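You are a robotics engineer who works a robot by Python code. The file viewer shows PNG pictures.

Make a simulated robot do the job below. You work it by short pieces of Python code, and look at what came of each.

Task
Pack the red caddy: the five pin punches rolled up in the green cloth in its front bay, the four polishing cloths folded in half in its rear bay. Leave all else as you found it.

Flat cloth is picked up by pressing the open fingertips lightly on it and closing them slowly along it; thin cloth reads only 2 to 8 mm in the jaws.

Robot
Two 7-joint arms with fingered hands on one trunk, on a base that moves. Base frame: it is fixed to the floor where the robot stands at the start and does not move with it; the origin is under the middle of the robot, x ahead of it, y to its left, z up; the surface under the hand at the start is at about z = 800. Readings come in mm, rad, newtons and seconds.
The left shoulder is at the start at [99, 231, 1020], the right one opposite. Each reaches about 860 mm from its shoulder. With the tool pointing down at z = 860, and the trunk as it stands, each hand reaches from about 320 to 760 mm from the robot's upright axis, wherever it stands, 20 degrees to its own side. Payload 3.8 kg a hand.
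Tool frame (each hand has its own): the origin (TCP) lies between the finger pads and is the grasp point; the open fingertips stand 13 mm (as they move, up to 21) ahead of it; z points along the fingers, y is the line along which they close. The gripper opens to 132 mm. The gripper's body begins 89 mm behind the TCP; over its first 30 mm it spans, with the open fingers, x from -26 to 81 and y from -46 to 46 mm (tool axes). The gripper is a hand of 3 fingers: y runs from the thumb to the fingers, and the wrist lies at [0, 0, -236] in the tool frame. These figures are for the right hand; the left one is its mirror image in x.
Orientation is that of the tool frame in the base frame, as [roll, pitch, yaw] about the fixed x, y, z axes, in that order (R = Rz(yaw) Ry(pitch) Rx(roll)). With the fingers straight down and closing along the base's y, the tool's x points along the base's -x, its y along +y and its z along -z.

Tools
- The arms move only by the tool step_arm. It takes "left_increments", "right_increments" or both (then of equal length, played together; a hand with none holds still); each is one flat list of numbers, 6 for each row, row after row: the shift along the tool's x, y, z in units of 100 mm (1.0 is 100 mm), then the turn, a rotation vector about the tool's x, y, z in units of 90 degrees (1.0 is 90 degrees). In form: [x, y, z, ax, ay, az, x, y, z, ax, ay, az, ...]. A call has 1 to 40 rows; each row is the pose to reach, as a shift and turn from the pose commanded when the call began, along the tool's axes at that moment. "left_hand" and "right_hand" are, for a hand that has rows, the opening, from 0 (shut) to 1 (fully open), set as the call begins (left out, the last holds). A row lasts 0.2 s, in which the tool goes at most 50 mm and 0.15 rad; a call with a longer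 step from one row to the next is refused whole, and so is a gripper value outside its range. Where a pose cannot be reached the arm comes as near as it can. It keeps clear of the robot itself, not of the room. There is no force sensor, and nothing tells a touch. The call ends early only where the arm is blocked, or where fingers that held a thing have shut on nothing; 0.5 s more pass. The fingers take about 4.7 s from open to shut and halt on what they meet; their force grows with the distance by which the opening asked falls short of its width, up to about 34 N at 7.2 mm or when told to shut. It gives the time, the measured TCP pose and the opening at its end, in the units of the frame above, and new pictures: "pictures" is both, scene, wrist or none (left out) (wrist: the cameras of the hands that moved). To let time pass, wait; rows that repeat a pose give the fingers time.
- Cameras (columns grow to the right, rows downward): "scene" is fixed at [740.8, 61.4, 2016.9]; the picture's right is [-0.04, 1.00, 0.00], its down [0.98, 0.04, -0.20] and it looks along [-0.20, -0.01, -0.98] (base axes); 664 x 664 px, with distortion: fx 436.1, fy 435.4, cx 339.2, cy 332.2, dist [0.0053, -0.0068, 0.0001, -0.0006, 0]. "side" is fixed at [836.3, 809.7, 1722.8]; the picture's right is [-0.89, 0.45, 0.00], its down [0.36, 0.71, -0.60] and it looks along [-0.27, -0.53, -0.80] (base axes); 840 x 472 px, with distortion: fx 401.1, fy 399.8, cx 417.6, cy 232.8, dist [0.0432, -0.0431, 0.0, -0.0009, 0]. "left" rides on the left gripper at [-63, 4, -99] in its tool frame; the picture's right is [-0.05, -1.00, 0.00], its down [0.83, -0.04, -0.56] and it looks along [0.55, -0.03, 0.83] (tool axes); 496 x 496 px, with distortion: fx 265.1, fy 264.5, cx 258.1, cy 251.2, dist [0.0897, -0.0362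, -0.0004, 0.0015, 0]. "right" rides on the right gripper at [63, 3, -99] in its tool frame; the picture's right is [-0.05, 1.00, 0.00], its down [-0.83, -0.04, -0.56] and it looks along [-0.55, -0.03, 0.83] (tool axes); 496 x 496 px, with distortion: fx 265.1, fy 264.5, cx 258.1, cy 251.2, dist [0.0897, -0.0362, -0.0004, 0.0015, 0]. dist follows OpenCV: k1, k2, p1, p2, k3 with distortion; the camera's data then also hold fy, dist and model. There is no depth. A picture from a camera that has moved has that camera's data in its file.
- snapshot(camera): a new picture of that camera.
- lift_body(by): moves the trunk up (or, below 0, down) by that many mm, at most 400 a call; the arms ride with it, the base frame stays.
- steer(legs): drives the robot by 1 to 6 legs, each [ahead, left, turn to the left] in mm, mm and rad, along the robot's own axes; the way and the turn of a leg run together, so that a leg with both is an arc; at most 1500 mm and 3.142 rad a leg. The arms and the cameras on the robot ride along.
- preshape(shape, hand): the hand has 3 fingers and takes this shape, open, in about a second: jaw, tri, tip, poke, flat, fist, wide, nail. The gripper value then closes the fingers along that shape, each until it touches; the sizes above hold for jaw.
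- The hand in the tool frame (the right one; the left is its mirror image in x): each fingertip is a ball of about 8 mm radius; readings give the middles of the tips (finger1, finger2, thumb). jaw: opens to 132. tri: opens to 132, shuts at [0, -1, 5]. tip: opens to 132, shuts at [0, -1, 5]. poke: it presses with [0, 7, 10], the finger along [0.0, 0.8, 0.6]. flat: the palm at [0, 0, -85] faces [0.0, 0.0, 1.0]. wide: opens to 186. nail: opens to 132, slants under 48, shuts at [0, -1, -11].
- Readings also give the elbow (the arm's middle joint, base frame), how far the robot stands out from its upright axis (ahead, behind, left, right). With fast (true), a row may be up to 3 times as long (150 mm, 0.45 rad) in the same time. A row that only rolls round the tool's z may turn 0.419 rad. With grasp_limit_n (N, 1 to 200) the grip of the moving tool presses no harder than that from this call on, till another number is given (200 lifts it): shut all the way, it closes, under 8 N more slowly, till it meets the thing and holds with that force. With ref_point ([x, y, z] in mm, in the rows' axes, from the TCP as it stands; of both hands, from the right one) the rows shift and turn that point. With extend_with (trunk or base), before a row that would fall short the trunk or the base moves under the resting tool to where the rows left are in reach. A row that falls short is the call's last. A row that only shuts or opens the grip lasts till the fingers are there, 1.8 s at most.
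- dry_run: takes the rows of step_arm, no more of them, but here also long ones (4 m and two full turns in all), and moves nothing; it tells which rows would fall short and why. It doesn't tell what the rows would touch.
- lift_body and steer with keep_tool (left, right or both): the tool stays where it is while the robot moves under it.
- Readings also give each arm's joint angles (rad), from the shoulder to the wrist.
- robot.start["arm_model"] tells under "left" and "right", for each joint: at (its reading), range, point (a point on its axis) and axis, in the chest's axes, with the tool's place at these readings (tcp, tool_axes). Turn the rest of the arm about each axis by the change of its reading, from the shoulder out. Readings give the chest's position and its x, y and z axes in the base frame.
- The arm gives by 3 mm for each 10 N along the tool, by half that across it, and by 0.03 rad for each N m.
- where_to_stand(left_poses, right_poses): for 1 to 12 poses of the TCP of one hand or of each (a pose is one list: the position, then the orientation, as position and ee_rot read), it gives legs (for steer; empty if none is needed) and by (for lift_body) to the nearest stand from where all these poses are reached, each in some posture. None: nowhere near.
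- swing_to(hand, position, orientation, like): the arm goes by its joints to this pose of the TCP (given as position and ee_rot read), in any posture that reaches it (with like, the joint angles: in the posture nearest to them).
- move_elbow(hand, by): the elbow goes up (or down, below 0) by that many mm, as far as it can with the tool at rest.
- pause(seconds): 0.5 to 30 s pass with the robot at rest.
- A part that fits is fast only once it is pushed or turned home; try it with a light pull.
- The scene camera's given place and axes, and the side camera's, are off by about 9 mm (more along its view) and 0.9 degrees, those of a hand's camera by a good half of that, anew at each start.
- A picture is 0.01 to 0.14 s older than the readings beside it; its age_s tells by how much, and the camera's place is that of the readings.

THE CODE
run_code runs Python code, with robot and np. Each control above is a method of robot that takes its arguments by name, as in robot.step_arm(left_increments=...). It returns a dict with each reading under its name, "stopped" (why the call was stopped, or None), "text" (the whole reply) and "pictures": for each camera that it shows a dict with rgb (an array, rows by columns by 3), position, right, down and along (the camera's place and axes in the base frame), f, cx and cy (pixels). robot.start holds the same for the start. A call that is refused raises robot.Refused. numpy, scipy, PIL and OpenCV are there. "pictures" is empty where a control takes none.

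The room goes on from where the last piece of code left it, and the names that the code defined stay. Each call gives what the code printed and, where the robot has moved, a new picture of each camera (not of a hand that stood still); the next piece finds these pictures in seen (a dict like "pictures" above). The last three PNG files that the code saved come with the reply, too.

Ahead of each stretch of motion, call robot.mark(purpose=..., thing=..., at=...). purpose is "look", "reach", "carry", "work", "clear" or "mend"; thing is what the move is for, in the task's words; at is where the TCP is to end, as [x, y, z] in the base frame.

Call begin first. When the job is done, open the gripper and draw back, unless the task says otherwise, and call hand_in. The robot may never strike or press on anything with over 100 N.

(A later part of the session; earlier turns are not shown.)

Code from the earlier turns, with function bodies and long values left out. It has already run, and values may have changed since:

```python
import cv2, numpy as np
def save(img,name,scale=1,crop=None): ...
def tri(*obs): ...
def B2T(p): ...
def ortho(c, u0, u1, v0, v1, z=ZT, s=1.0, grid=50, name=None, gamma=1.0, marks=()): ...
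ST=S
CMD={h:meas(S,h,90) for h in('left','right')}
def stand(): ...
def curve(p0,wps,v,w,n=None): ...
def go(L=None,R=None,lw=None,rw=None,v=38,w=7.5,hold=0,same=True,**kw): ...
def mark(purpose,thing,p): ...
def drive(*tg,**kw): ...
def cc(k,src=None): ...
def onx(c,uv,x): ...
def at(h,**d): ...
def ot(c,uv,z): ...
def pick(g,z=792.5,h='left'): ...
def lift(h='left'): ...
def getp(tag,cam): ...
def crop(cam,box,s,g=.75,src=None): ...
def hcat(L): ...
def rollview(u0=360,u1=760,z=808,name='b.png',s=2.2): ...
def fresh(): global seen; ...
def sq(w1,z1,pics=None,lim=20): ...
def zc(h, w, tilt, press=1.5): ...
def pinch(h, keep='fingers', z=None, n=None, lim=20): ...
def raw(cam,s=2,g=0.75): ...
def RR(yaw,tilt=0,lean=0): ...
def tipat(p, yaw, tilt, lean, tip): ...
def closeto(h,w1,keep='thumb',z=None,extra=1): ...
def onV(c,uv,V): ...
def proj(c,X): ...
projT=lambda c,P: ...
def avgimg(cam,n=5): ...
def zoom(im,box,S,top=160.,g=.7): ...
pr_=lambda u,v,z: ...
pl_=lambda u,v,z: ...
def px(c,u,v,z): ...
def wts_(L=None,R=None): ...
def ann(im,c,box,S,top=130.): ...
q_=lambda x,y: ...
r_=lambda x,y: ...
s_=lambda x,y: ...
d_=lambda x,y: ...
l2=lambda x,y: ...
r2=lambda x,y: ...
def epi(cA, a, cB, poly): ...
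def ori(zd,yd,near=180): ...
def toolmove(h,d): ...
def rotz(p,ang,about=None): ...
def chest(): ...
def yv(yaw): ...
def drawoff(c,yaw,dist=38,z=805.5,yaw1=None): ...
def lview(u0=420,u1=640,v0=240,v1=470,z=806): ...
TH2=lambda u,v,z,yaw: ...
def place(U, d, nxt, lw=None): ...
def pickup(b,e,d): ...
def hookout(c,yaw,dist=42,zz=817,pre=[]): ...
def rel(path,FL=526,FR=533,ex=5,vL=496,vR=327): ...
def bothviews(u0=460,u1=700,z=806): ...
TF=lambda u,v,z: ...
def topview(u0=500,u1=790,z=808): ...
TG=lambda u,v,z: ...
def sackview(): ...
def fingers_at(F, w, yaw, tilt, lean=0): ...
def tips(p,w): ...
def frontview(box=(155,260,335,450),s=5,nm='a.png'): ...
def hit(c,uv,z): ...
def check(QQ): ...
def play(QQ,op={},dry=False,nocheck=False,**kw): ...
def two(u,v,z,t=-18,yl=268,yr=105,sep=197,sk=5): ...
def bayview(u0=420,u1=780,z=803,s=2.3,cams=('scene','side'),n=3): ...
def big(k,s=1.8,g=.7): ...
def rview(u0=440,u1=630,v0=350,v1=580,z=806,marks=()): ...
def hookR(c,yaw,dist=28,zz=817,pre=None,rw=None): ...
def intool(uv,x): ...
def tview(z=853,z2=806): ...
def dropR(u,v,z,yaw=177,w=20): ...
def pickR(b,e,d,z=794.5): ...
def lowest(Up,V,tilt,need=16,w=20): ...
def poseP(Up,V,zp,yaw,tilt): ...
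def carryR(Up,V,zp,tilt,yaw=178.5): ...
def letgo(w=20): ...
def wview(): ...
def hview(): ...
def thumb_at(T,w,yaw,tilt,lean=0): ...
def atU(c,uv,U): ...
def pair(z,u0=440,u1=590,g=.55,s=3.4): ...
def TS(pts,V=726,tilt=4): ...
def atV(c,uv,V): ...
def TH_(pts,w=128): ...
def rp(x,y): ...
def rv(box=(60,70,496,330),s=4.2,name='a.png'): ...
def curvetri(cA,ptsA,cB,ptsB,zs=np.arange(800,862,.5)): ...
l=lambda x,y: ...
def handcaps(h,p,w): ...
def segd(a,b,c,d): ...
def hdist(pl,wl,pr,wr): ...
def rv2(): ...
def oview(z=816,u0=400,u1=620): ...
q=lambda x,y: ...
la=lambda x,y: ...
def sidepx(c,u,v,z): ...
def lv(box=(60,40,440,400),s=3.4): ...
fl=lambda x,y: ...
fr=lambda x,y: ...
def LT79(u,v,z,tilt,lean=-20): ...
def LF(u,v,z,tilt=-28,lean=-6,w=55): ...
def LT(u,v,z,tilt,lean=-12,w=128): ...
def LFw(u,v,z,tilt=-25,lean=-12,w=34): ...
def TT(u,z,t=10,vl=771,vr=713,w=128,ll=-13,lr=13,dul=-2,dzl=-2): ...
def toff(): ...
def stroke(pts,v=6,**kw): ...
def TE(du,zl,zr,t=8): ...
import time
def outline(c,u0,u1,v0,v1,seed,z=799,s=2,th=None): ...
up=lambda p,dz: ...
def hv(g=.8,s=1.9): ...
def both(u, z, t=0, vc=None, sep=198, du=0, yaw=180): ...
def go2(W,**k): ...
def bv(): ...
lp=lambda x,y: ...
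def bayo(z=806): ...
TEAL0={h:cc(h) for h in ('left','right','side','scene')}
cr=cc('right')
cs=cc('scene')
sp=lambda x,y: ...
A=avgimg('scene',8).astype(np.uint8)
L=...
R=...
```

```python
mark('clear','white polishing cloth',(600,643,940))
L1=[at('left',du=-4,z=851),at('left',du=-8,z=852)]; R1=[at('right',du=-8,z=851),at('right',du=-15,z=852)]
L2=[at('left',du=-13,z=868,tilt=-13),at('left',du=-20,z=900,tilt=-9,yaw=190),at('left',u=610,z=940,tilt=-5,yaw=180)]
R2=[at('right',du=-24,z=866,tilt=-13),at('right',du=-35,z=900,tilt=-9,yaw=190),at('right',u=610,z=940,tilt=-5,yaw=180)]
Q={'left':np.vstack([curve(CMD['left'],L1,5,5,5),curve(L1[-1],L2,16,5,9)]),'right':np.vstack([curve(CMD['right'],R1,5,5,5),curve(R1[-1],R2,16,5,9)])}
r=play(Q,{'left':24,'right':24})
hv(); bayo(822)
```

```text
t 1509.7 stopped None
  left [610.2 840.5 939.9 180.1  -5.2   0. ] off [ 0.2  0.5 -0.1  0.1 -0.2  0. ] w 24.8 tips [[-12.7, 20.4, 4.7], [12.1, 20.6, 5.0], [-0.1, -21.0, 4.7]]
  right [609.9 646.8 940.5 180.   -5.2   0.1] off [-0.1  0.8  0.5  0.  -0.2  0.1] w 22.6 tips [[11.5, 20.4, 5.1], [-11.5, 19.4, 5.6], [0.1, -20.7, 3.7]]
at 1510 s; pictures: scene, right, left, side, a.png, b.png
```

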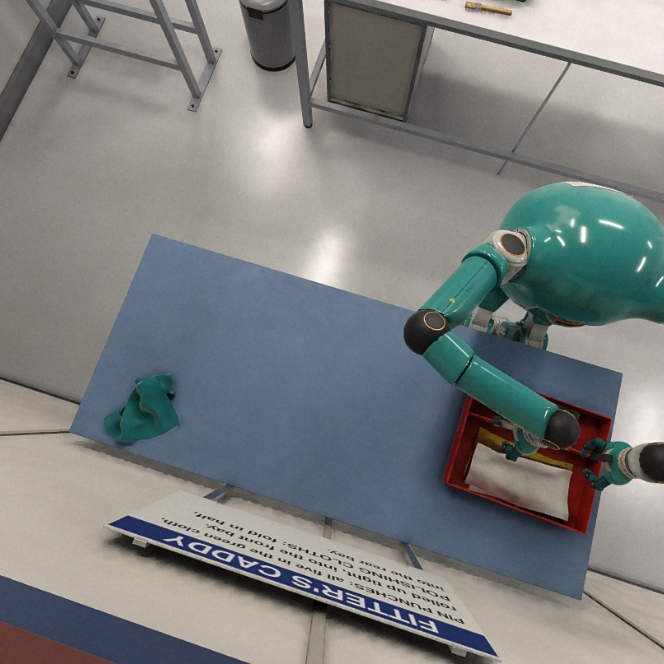

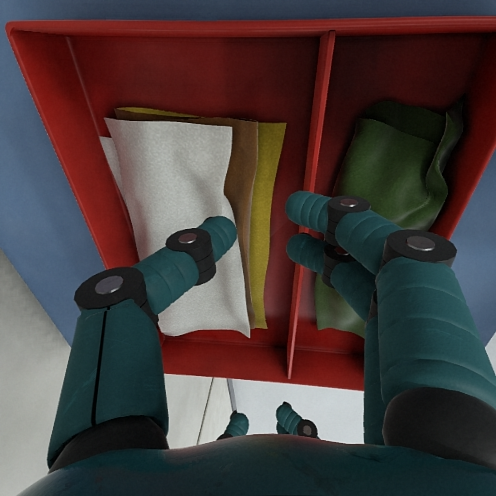

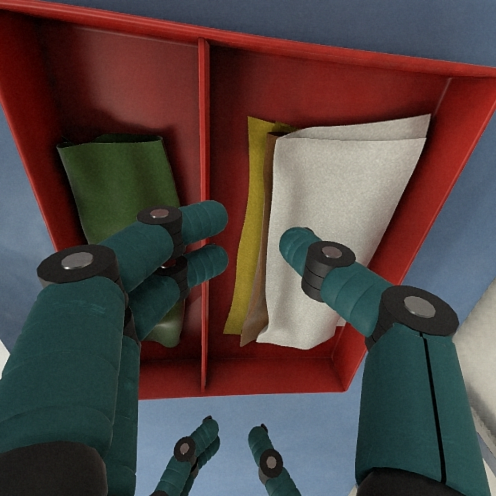

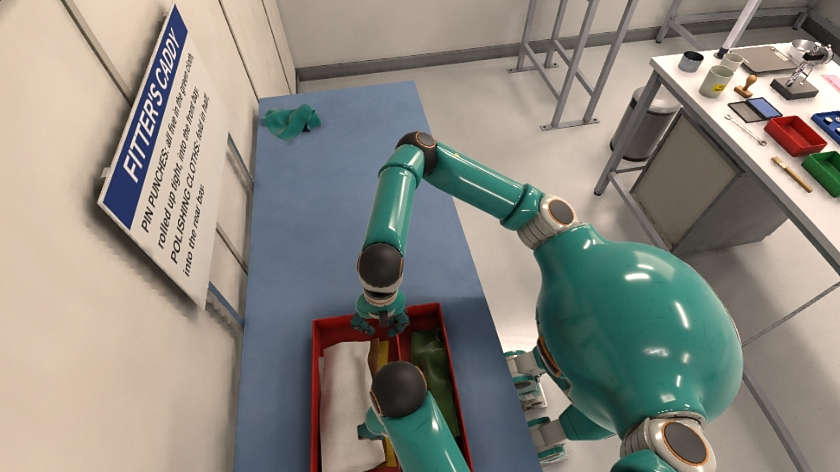

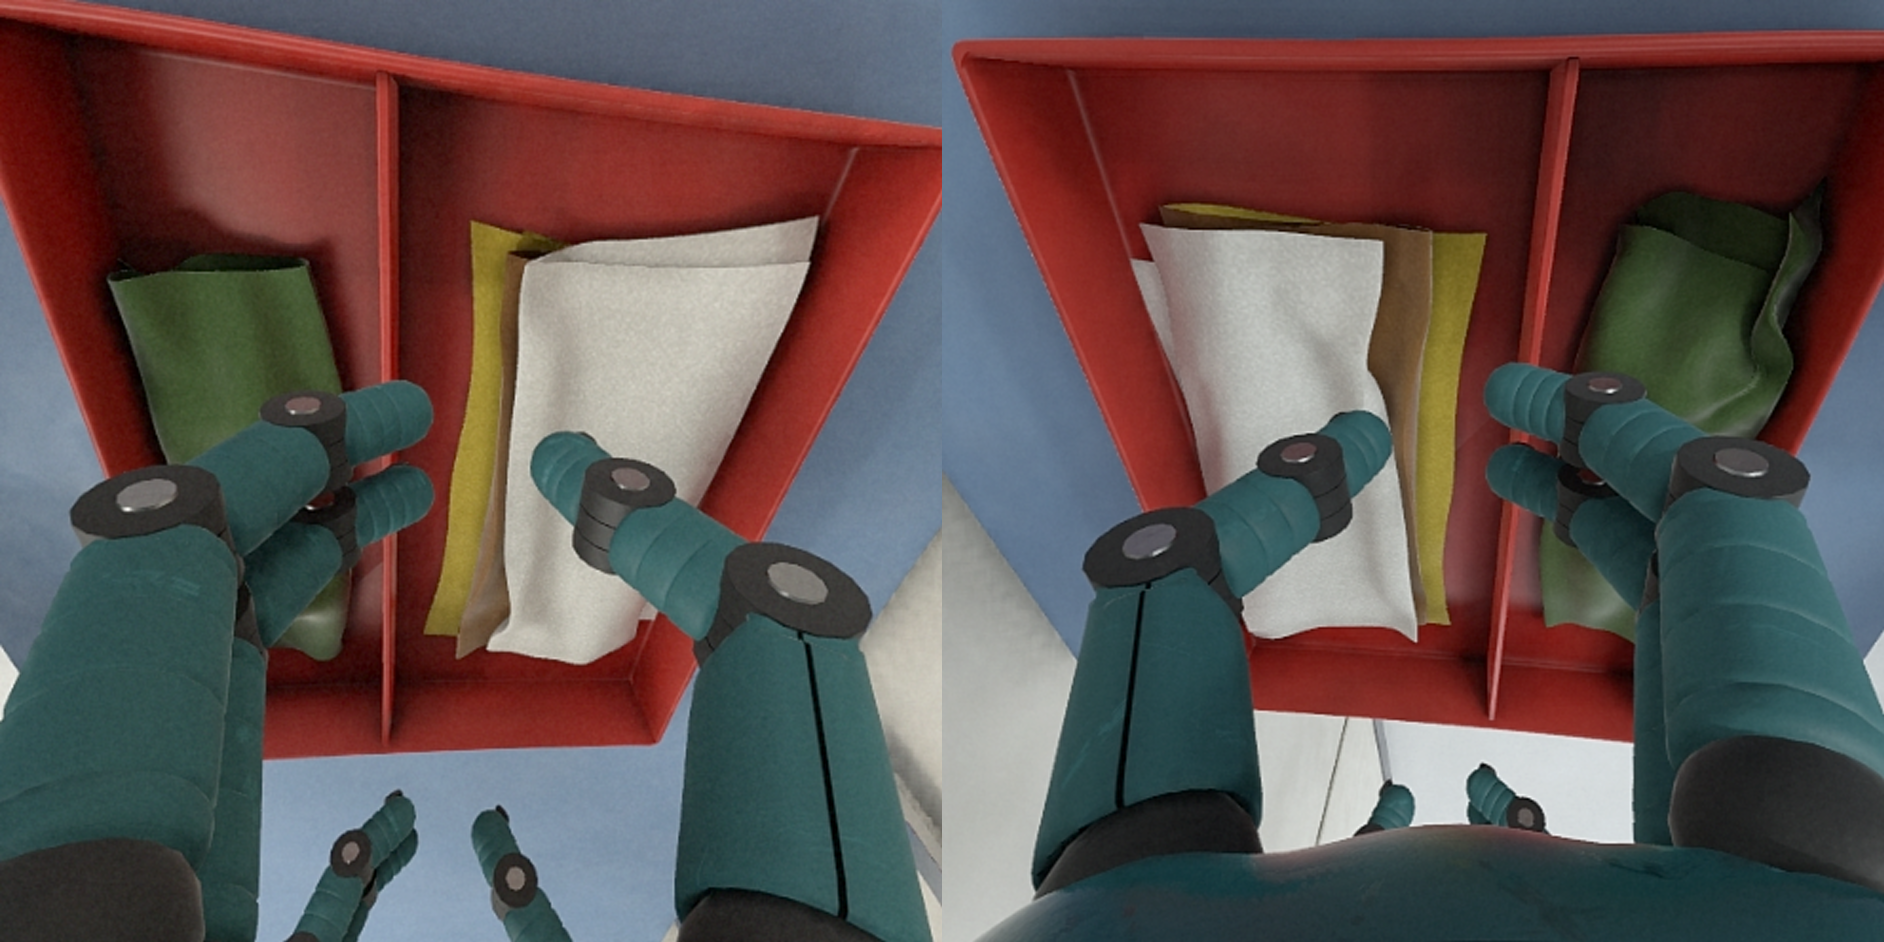

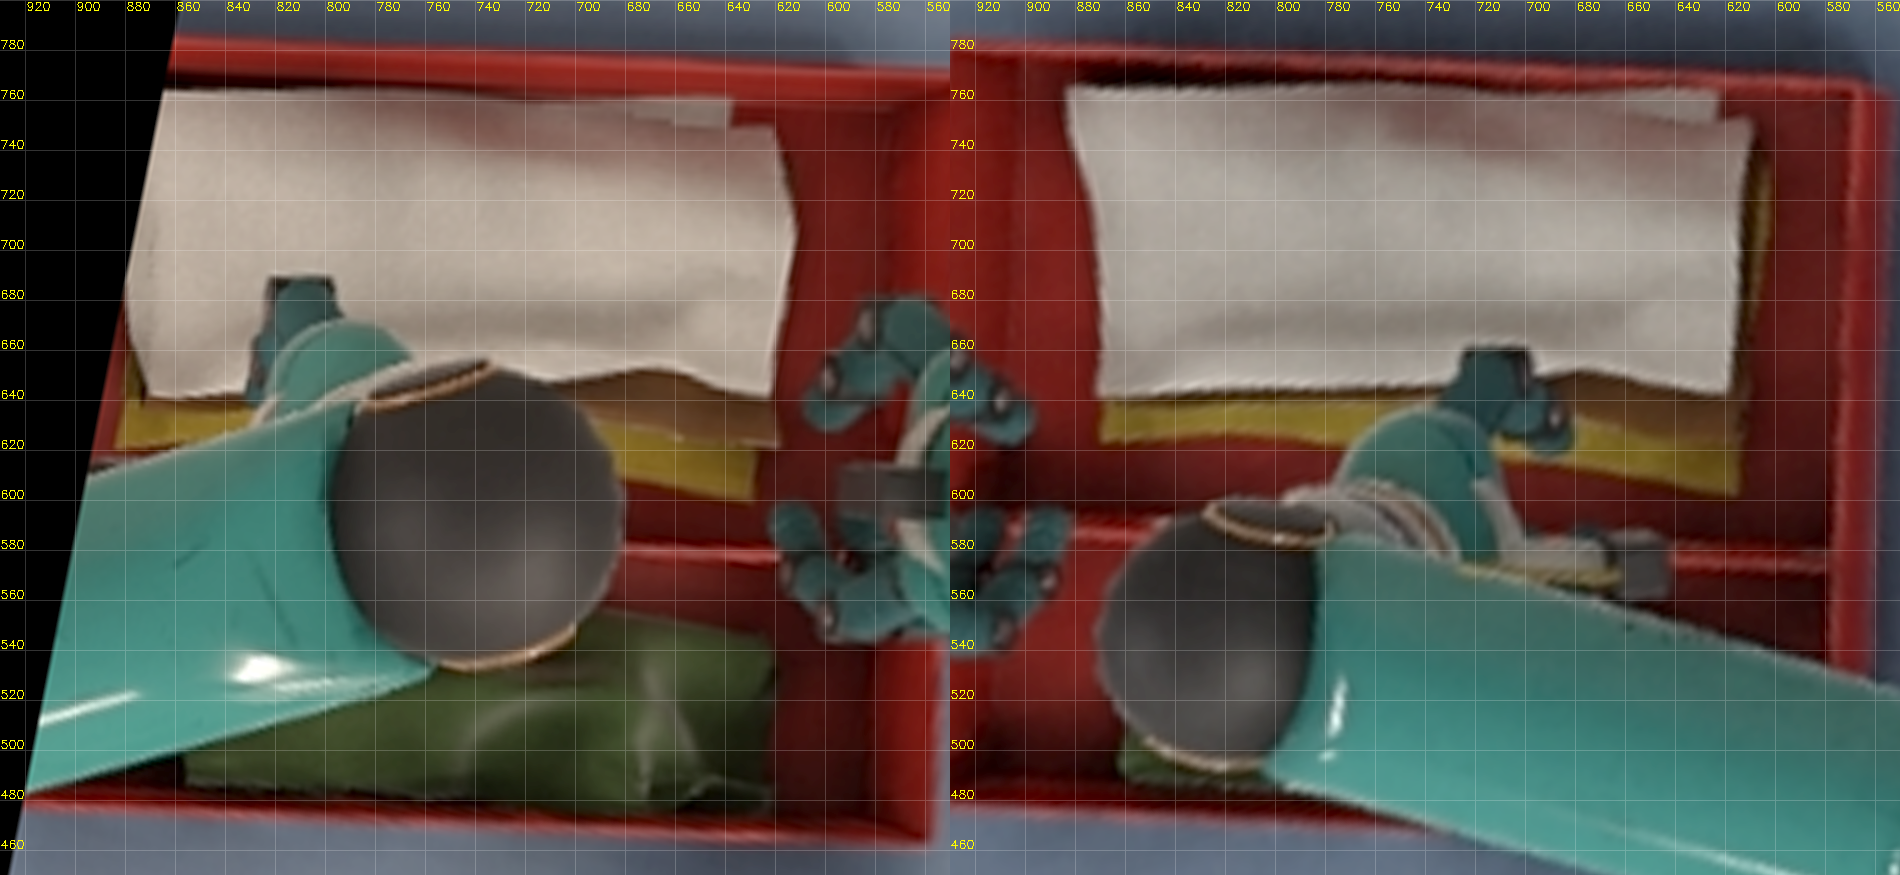

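```python
print(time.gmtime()[3:5])
A=avgimg('side',10).astype(np.uint8); B=avgimg('scene',10).astype(np.uint8); src={'side':{'rgb':A},'scene':{'rgb':B}}
save(hcat([crop('side',(250,90,335,155),11,g=.8,src=src),crop('scene',(95,365,190,455),10,g=.75,src=src)]),'a.png')
s2={h:TEAL0[h] for h in ('left','right')}
save(hcat([crop('left',(100,130,300,300),4.6,g=.7,src=s2),crop('right',(200,110,400,280),4.6,g=.6,src=s2)]),'b.png')
```

```text
(23, 27)
at 1510 s; pictures: a.png, b.png
```

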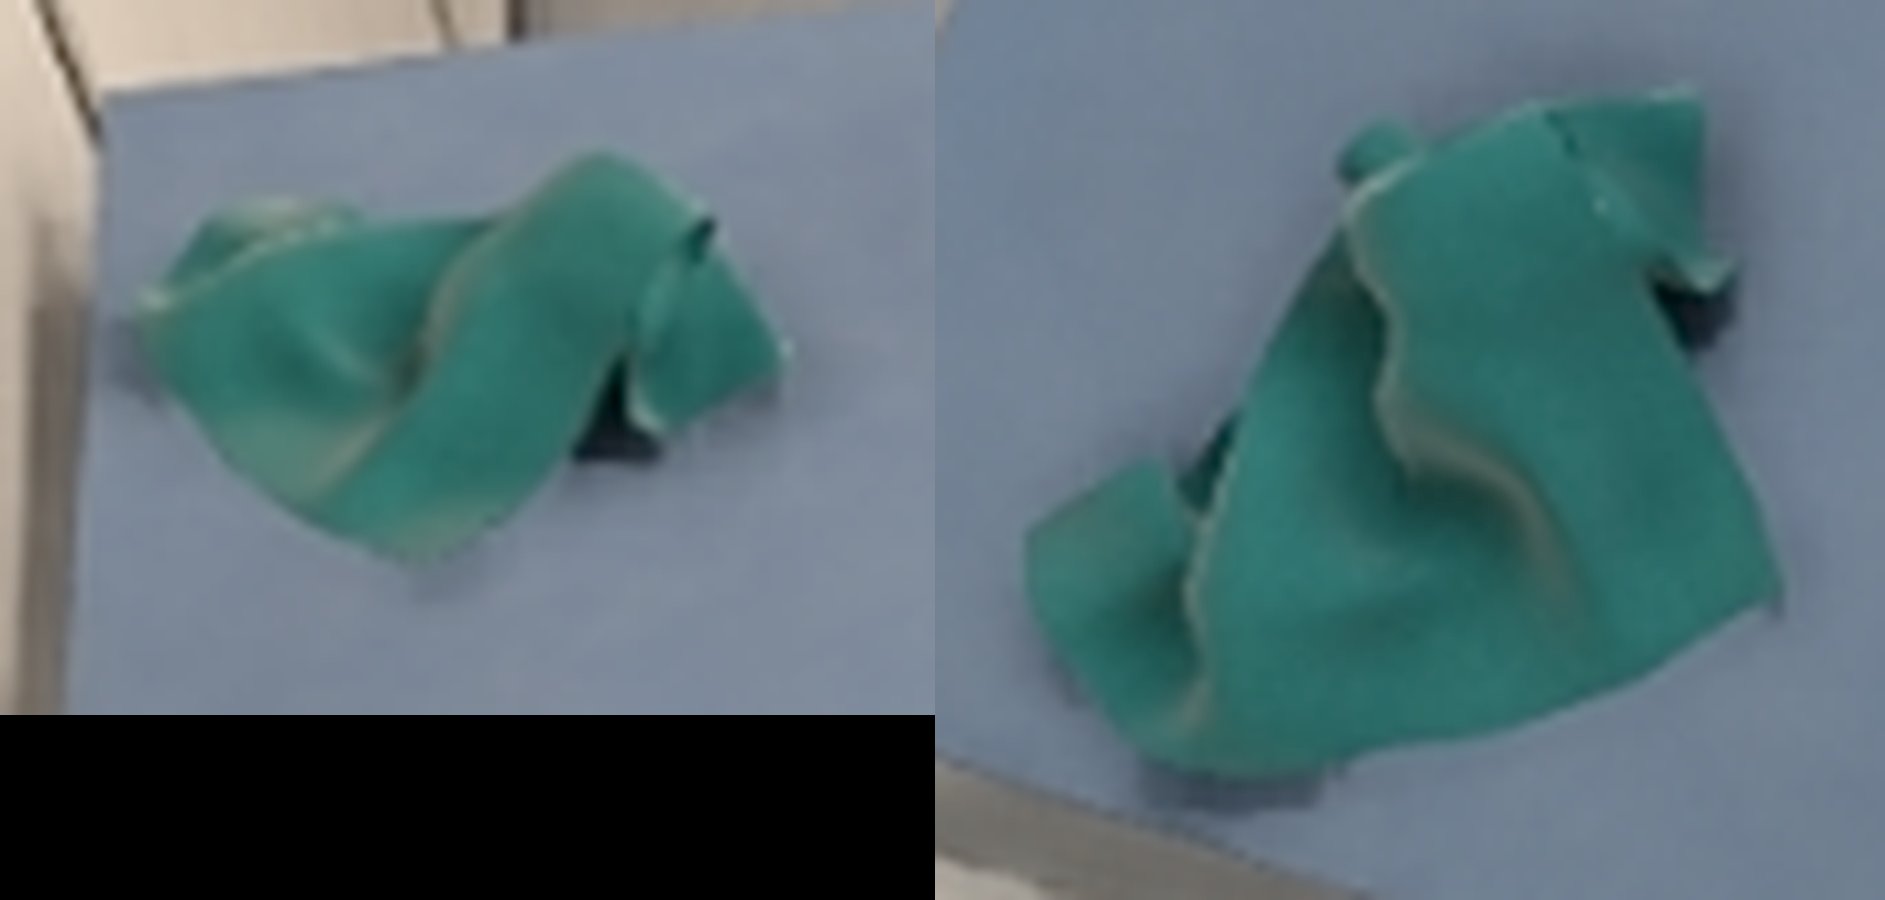

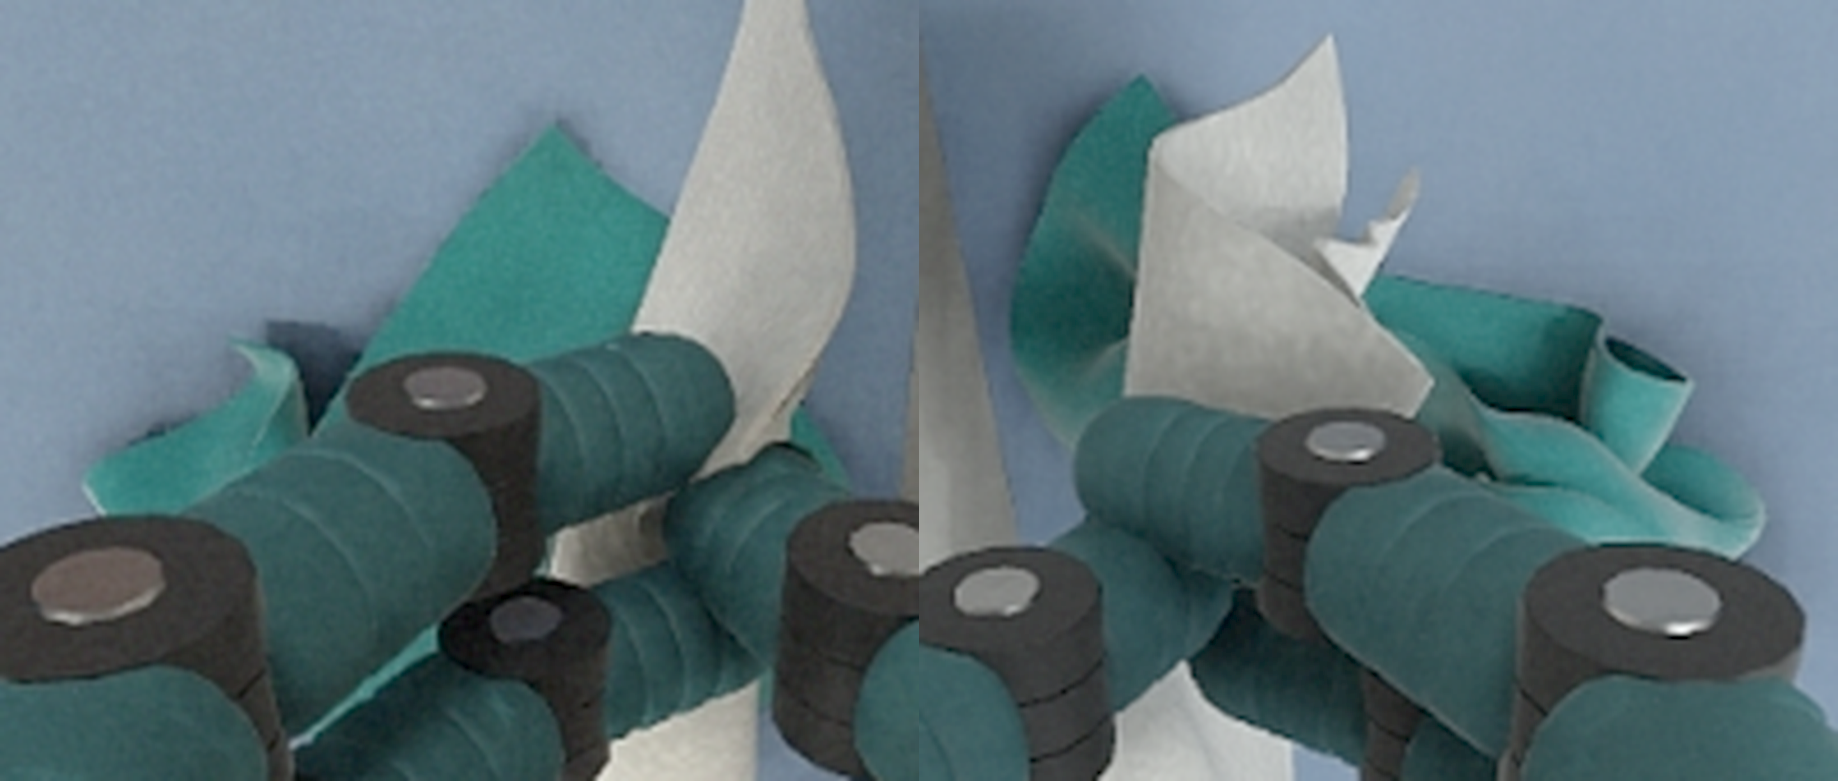

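```python
print([ot(cc('side'),uv,0) for uv in ((310,80),(450,58),(540,72))])
mark('reach','teal polishing cloth',(830,-165,813))
r=drive((125,-258,0))
s=stand()
L=[np.array([720,-150,950,195,-10,0.]),np.array([800,-140,945,215,-14,0.])]
R=[np.array([740,-358,950,165,-12,0.]),np.array([830,-375,945,145,-20,0.])]
go(L=L,R=R,dry=True)
```

```text
[array([  877.6, -1818.7,     0. ]), array([ -211.7, -1897.4,     0. ]), array([ -825.2, -1565.3,     0. ])]
stand [ 128.2 -207.1    0.7]
t 1522.3 stopped stopped in leg 1: the robot was blocked (the scanner: something stands in the base's way); the commanded pose is now the measured one
  left [ 633.1 -110.7  939.9  179.7   -5.2   -0. ] off [0. 0. 0. 0. 0. 0.] w 24.8 tips [[-12.7, 20.4, 4.7], [12.1, 20.6, 5.0], [-0.1, -21.0, 4.7]]
  right [ 631.7 -305.   940.2  179.6   -5.2    0.1] off [0. 0. 0. 0. 0. 0.] w 22.6 tips [[11.5, 20.4, 5.1], [-11.5, 19.4, 5.6], [0.1, -20.7, 3.7]]
9 rows: every row is in reach
left fingertips at the last pose, as now bent (base frame): [[711.0, -346.0, 935.0], [719.0, -369.0, 938.0], [753.0, -344.0, 946.0]]
right fingertips at the last pose, as now bent (base frame): [[679.0, -577.0, 933.0], [697.0, -562.0, 936.0], [712.0, -601.0, 947.0]]
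at 1522 s; pictures: scene, right, left, side
```

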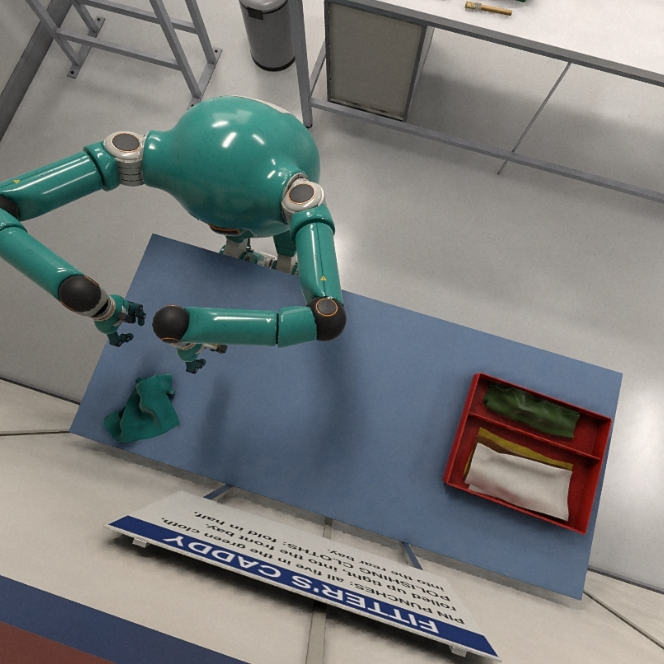

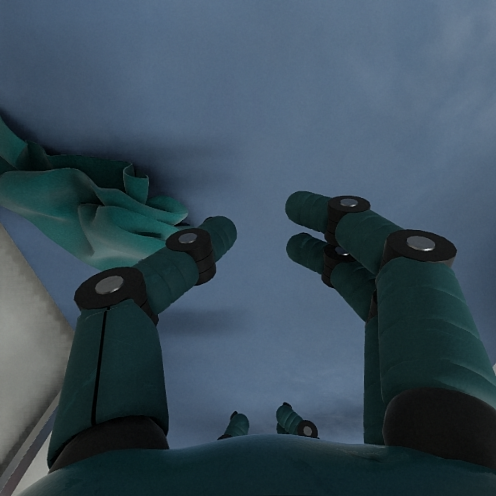

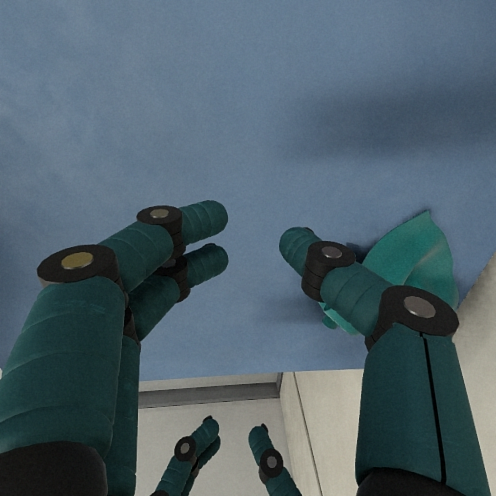

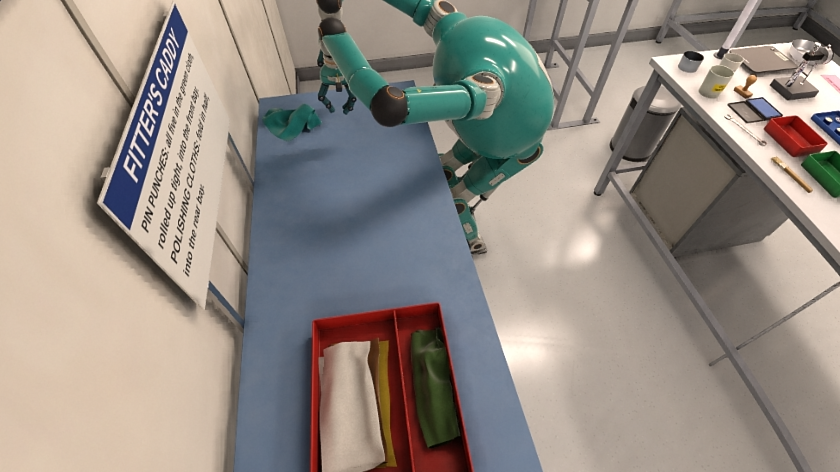

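```python
L=[np.array([720,-115,945,205,-9,0.]),np.array([815,-115,925,235,-14,0.])]
R=[np.array([740,-345,950,160,-12,0.]),np.array([850,-385,935,135,-22,0.])]
r=go(L=L,R=R,lw=30,rw=30,v=30)
hv(.6)
```

```text
t 1524.7 stopped None
  left [ 814.3 -115.5  925.3  234.9  -14.2   -0.2] off [-0.7 -0.5  0.3 -0.1 -0.2 -0.2] w 30.4 tips [[-12.5, 23.1, 4.7], [12.7, 23.3, 4.1], [0.2, -23.5, 4.0]]
  right [ 850.  -385.3  935.2  135.2  -22.2    0.2] off [ 0.  -0.3  0.2  0.2 -0.2  0.2] w 28.5 tips [[12.0, 23.5, 4.9], [-12.8, 23.0, 6.7], [-1.0, -23.6, 3.9]]
at 1525 s; pictures: scene, right, left, side, a.png
```

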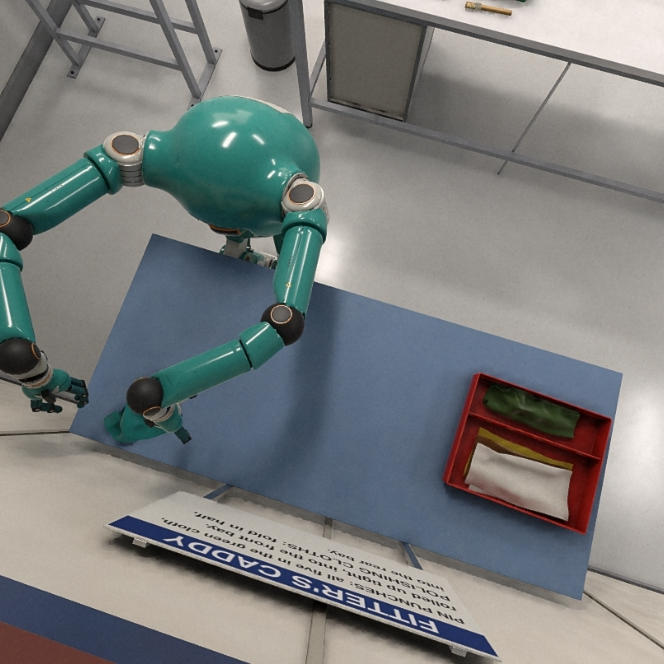

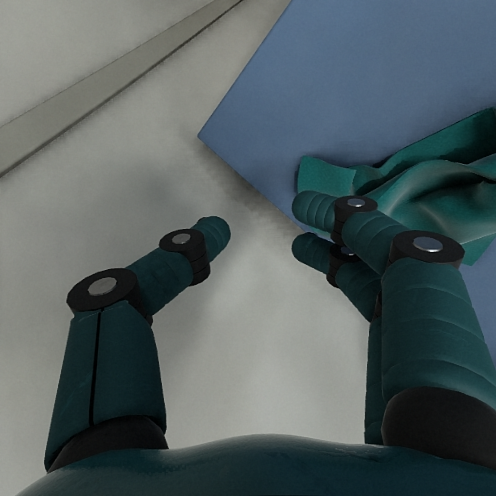

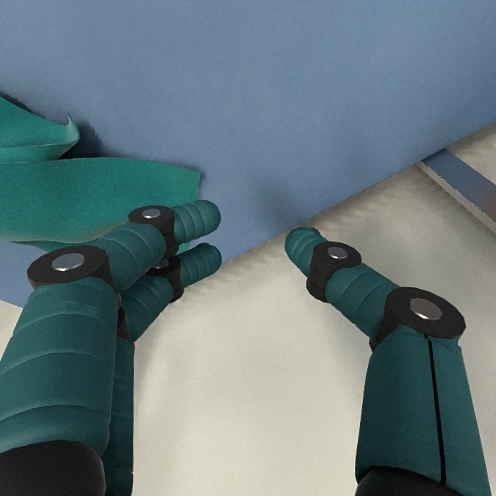

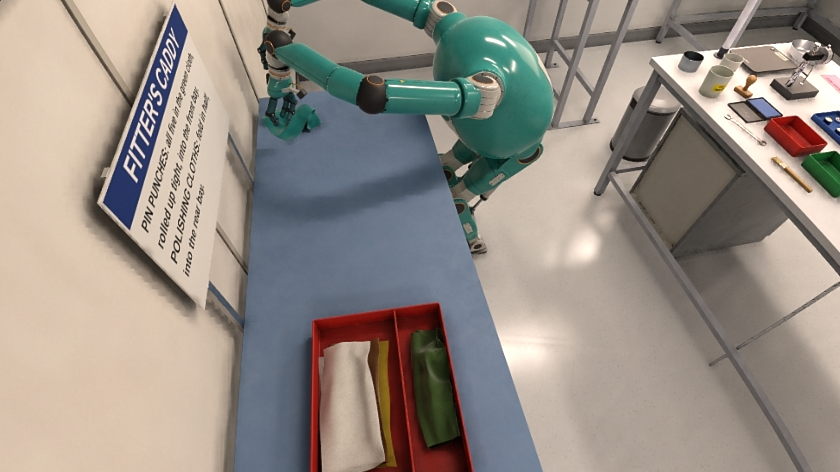

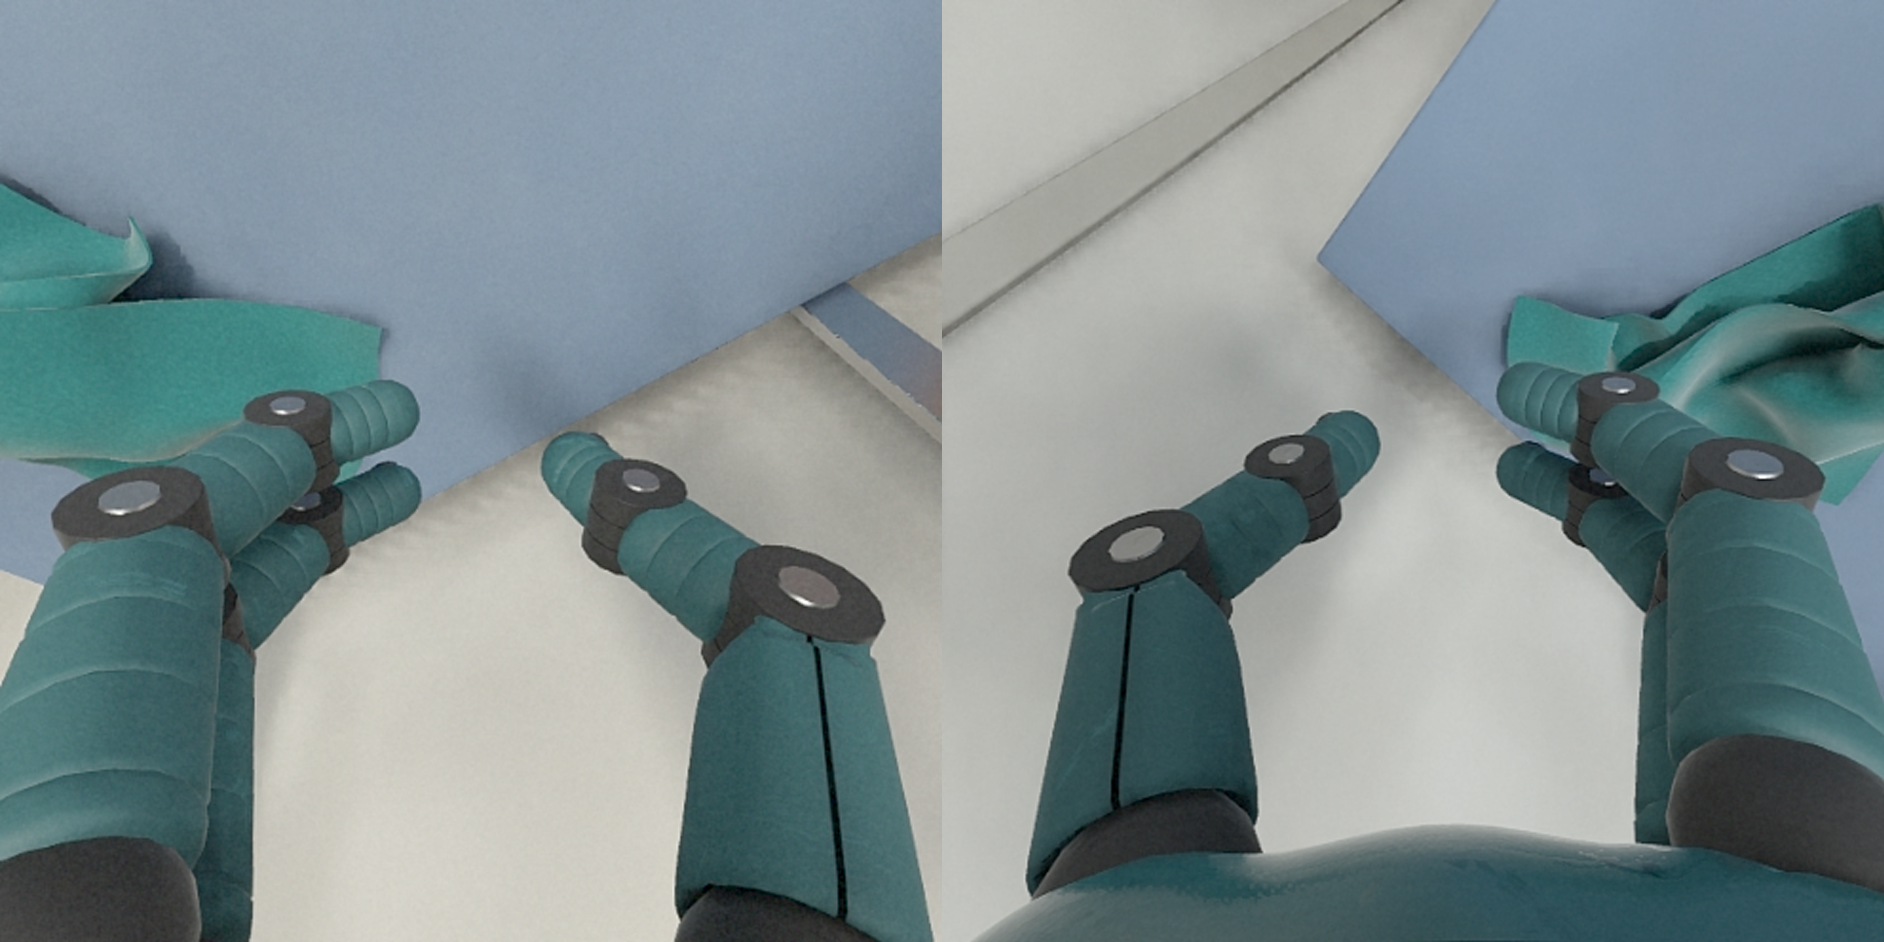

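```python
TEAL1={h:cc(h) for h in ('left','right')}
A={h:{'rgb':avgimg(h,5).astype(np.uint8)} for h in ('left','right')}
save(hcat([crop('left',(0,80,230,280),4,g=.7,src=A),crop('right',(276,90,496,290),4.5,g=.55,src=A)]),'a.png')
cl=cc('left'); cr=cc('right'); cs=cc('scene'); sd=cc('side')
S=lambda x,y:(95+(x-935)/10,365+y/10); D=lambda x,y:(250+x/11,90+y/11)
def T(*o):
    X,res=tri(*o); return B2T(X).round(1),res
print('A',T((cl,lp(383,327)),(TEAL0['left'],(100+556/4.6,130+124/4.6))),T((cl,lp(383,327)),(cs,S(1783,592)),(sd,D(420,563))))
print('B',T((cr,rp(1519,296)),(TEAL0['right'],(200+(1141-920)/4.6,110+75/4.6))),T((cr,rp(1519,296)),(cs,S(1025,535))))
print('B2',T((cr,rp(1617,322)),(cs,S(1150,460))))
save(hcat([ortho(cl,700,950,-390,-120,z=805,s=3.4,grid=20,gamma=.7),ortho(cr,700,950,-390,-120,z=805,s=3.4,grid=20,gamma=.55)]),'b.png')
```

```text
A (array([ 830.7, -161.5,  789.3]), array([1.3, 1.3])) (array([ 831.6, -157.7,  796.7]), array([3.2, 2.6, 1.7]))
B (array([ 872.8, -359.4,  806.3]), array([0.7, 0.7])) (array([ 878.3, -357.2,  798.2]), array([2., 2.]))
B2 (array([ 847.9, -325.7,  813.4]), array([1.7, 1.7]))
at 1525 s; pictures: a.png, b.png
```

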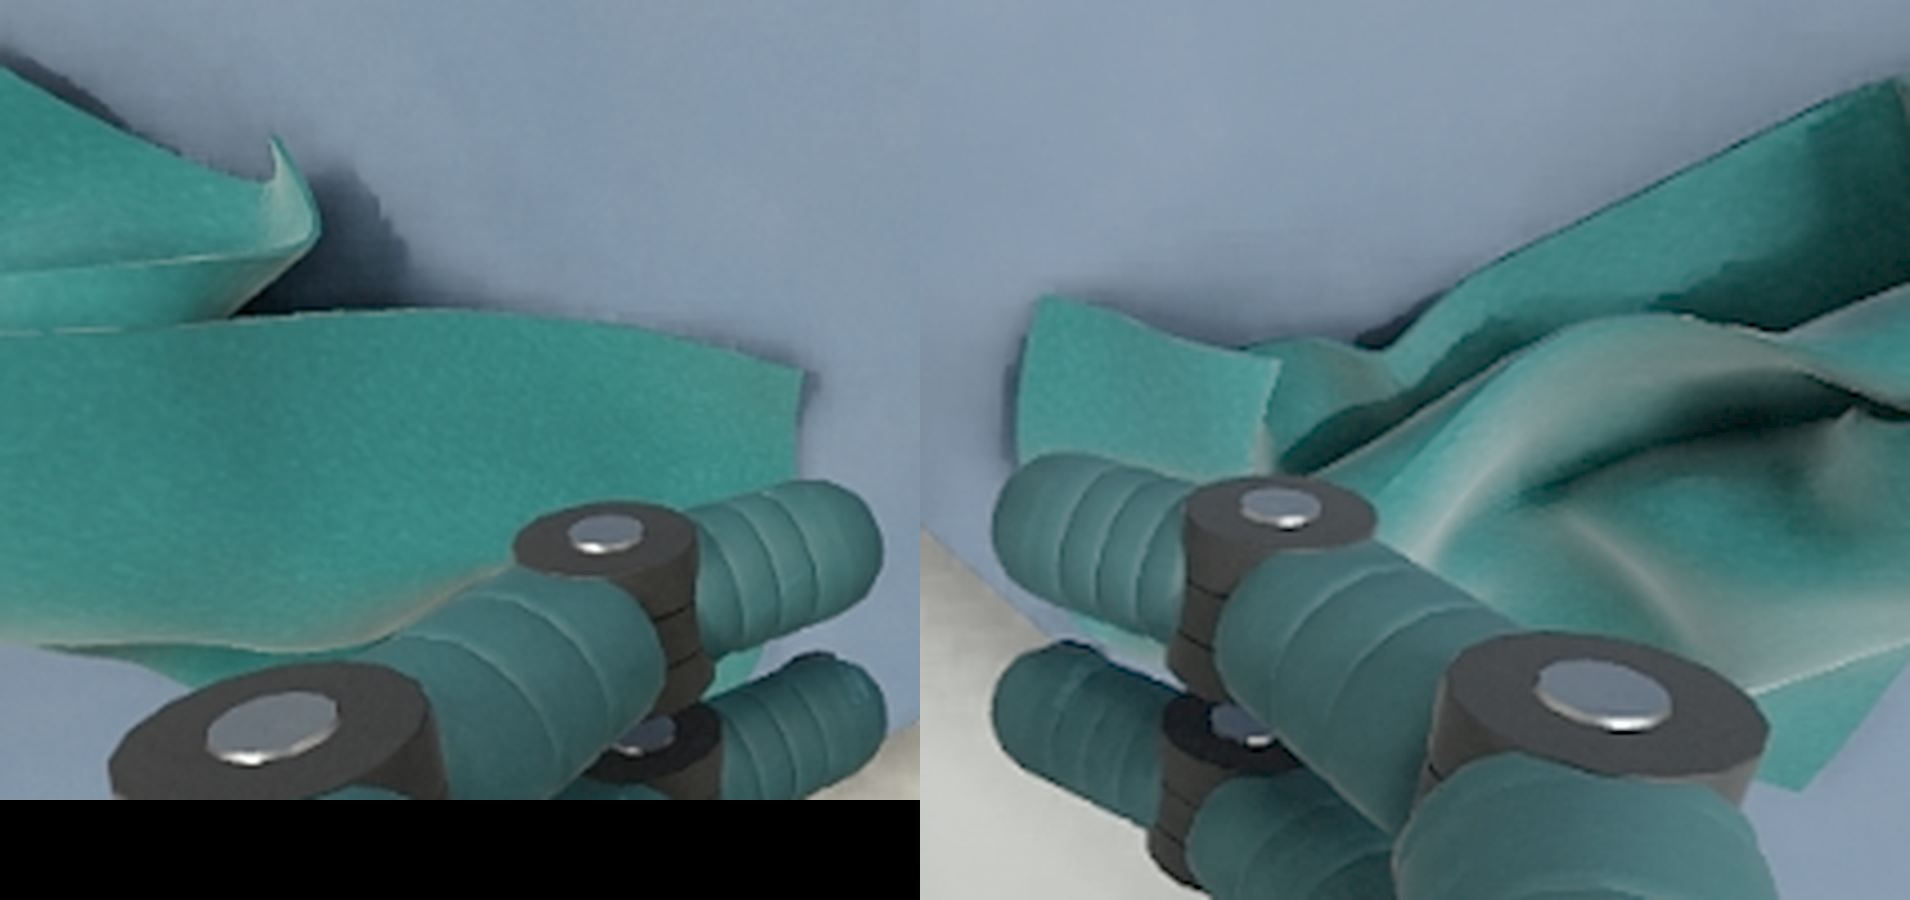

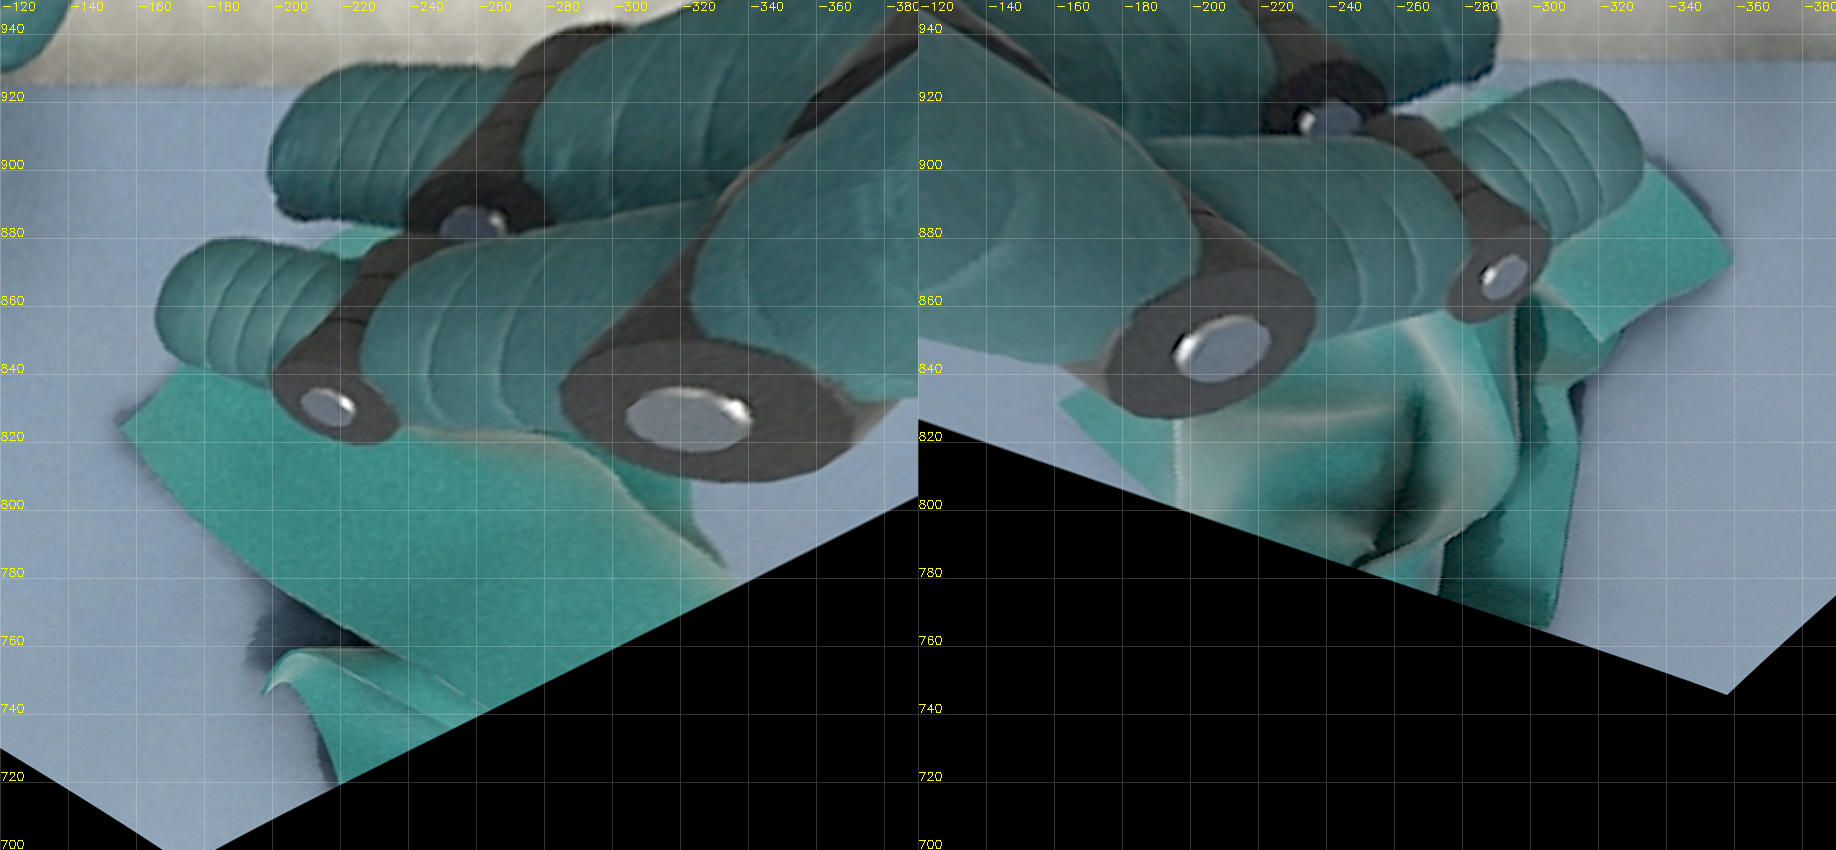

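```python
print(ot(cc('left'),lp(383,327),800), ST["left joints allow a turn about the tool's z of"], ST["right joints allow a turn about the tool's z of"])
for yaw,t in ((265,0),(265,-3),(265,-6),(255,-3),(255,-6)):
    p=thumb_at((826,-170,809),25,yaw,t,0); print(yaw,t,p.round(1))
    go(L=[up(p,50),p],dry=True)
```

```text
[ 826.8 -156.4  800. ] [4.712, -1.222] [4.538, -1.222]
265 0 [ 824.2 -190.4  813.   265.     0.     0. ]
9 rows: left hand would fall short: row 5, 6, 7, 8, 9 (row 5: the arm is stretched; short by 18.0 mm and 0.087 rad; no clear posture reaches the last pose from here; it does with the base 100.0 mm ahead and 0.0 to the left; it does with the tool turned by [-0.087, -0.244, 0.0] rad about the base axes; with extend_with the robot looks for a place from which the rows are in reach)
left fingertips at the last pose, as now bent (base frame): [[723.0, -423.0, 808.0], [745.0, -432.0, 808.0], [751.0, -383.0, 809.0]]
265 -3 [ 824.  -190.4  812.9  265.    -3.     0. ]
8 rows: left hand would fall short: row 5, 6 (row 5: the arm is stretched; short by 9.0 mm and 0.035 rad; another posture of the arm reaches the last pose; with extend_with the robot looks for a place from which the rows are in reach)
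left fingertips at the last pose, as now bent (base frame): [[723.0, -423.0, 808.0], [745.0, -432.0, 809.0], [751.0, -383.0, 809.0]]
265 -6 [ 823.8 -190.4  812.8  265.    -6.     0. ]
8 rows: every row is in reach
left fingertips at the last pose, as now bent (base frame): [[723.0, -423.0, 807.0], [745.0, -432.0, 809.0], [751.0, -383.0, 809.0]]
255 -3 [ 820.5 -189.8  812.7  255.    -3.     0. ]
7 rows: every row is in reach
left fingertips at the last pose, as now bent (base frame): [[717.0, -418.0, 807.0], [738.0, -430.0, 808.0], [751.0, -384.0, 809.0]]
255 -6 [ 820.3 -189.8  812.4  255.    -6.     0. ]
7 rows: every row is in reach
left fingertips at the last pose, as now bent (base frame): [[717.0, -418.0, 806.0], [738.0, -430.0, 808.0], [751.0, -384.0, 809.0]]
at 1525 s; pictures: scene, side
```

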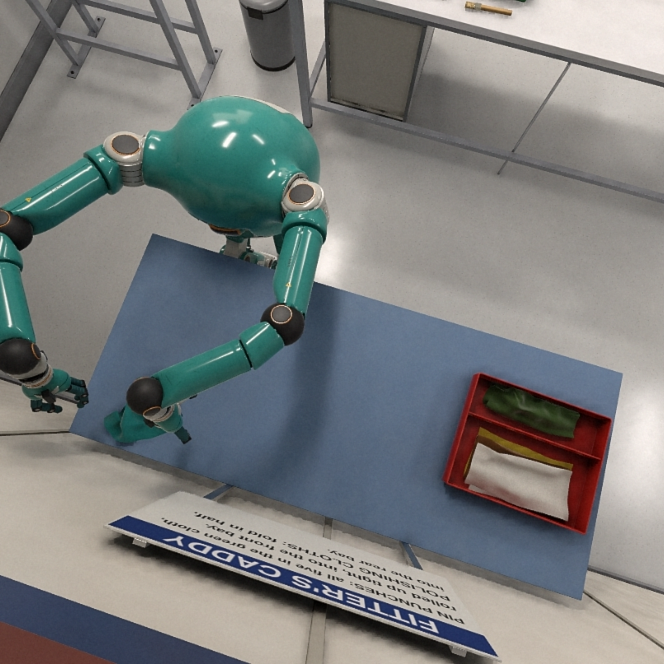

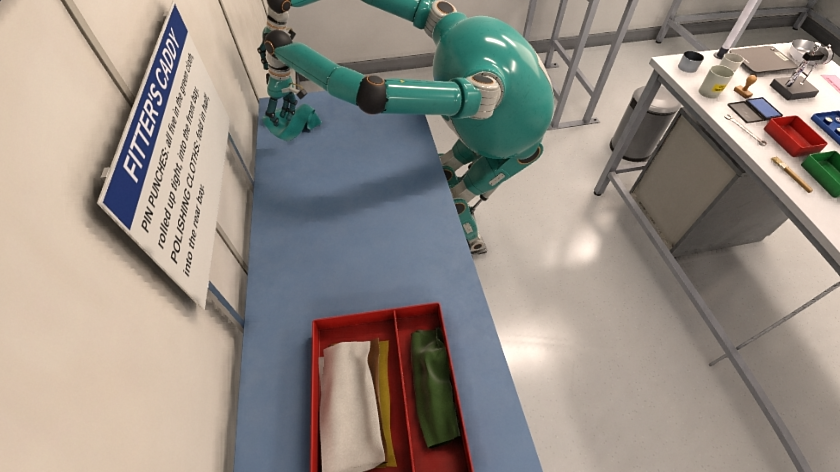

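```python
p=thumb_at((826.5,-171,808.3),26,262,-5,-2.5); print(p.round(1),tips(p,26))
mark('reach','teal polishing cloth',p)
q=up(p,45); q[4]=-8
r=go(L=[q,up(p,10),p],lw=26,v=14)
hv(.7)
```

```text
[ 823.2 -191.6  812.9  262.    -5.    -2.5] (array([ 820.60592891, -212.59529261,  808.6025863 ]), array([ 826.5, -171. ,  808.3]))
t 1527.5 stopped None
  left [ 822.7 -192.1  813.   262.1   -4.9   -2.5] off [-0.4 -0.5  0.1  0.1  0.1 -0. ] w 25.1 tips [[-12.1, 21.0, 4.7], [13.0, 21.3, 6.2], [-1.0, -21.4, 4.3]]
at 1528 s; pictures: scene, left, side, a.png
```

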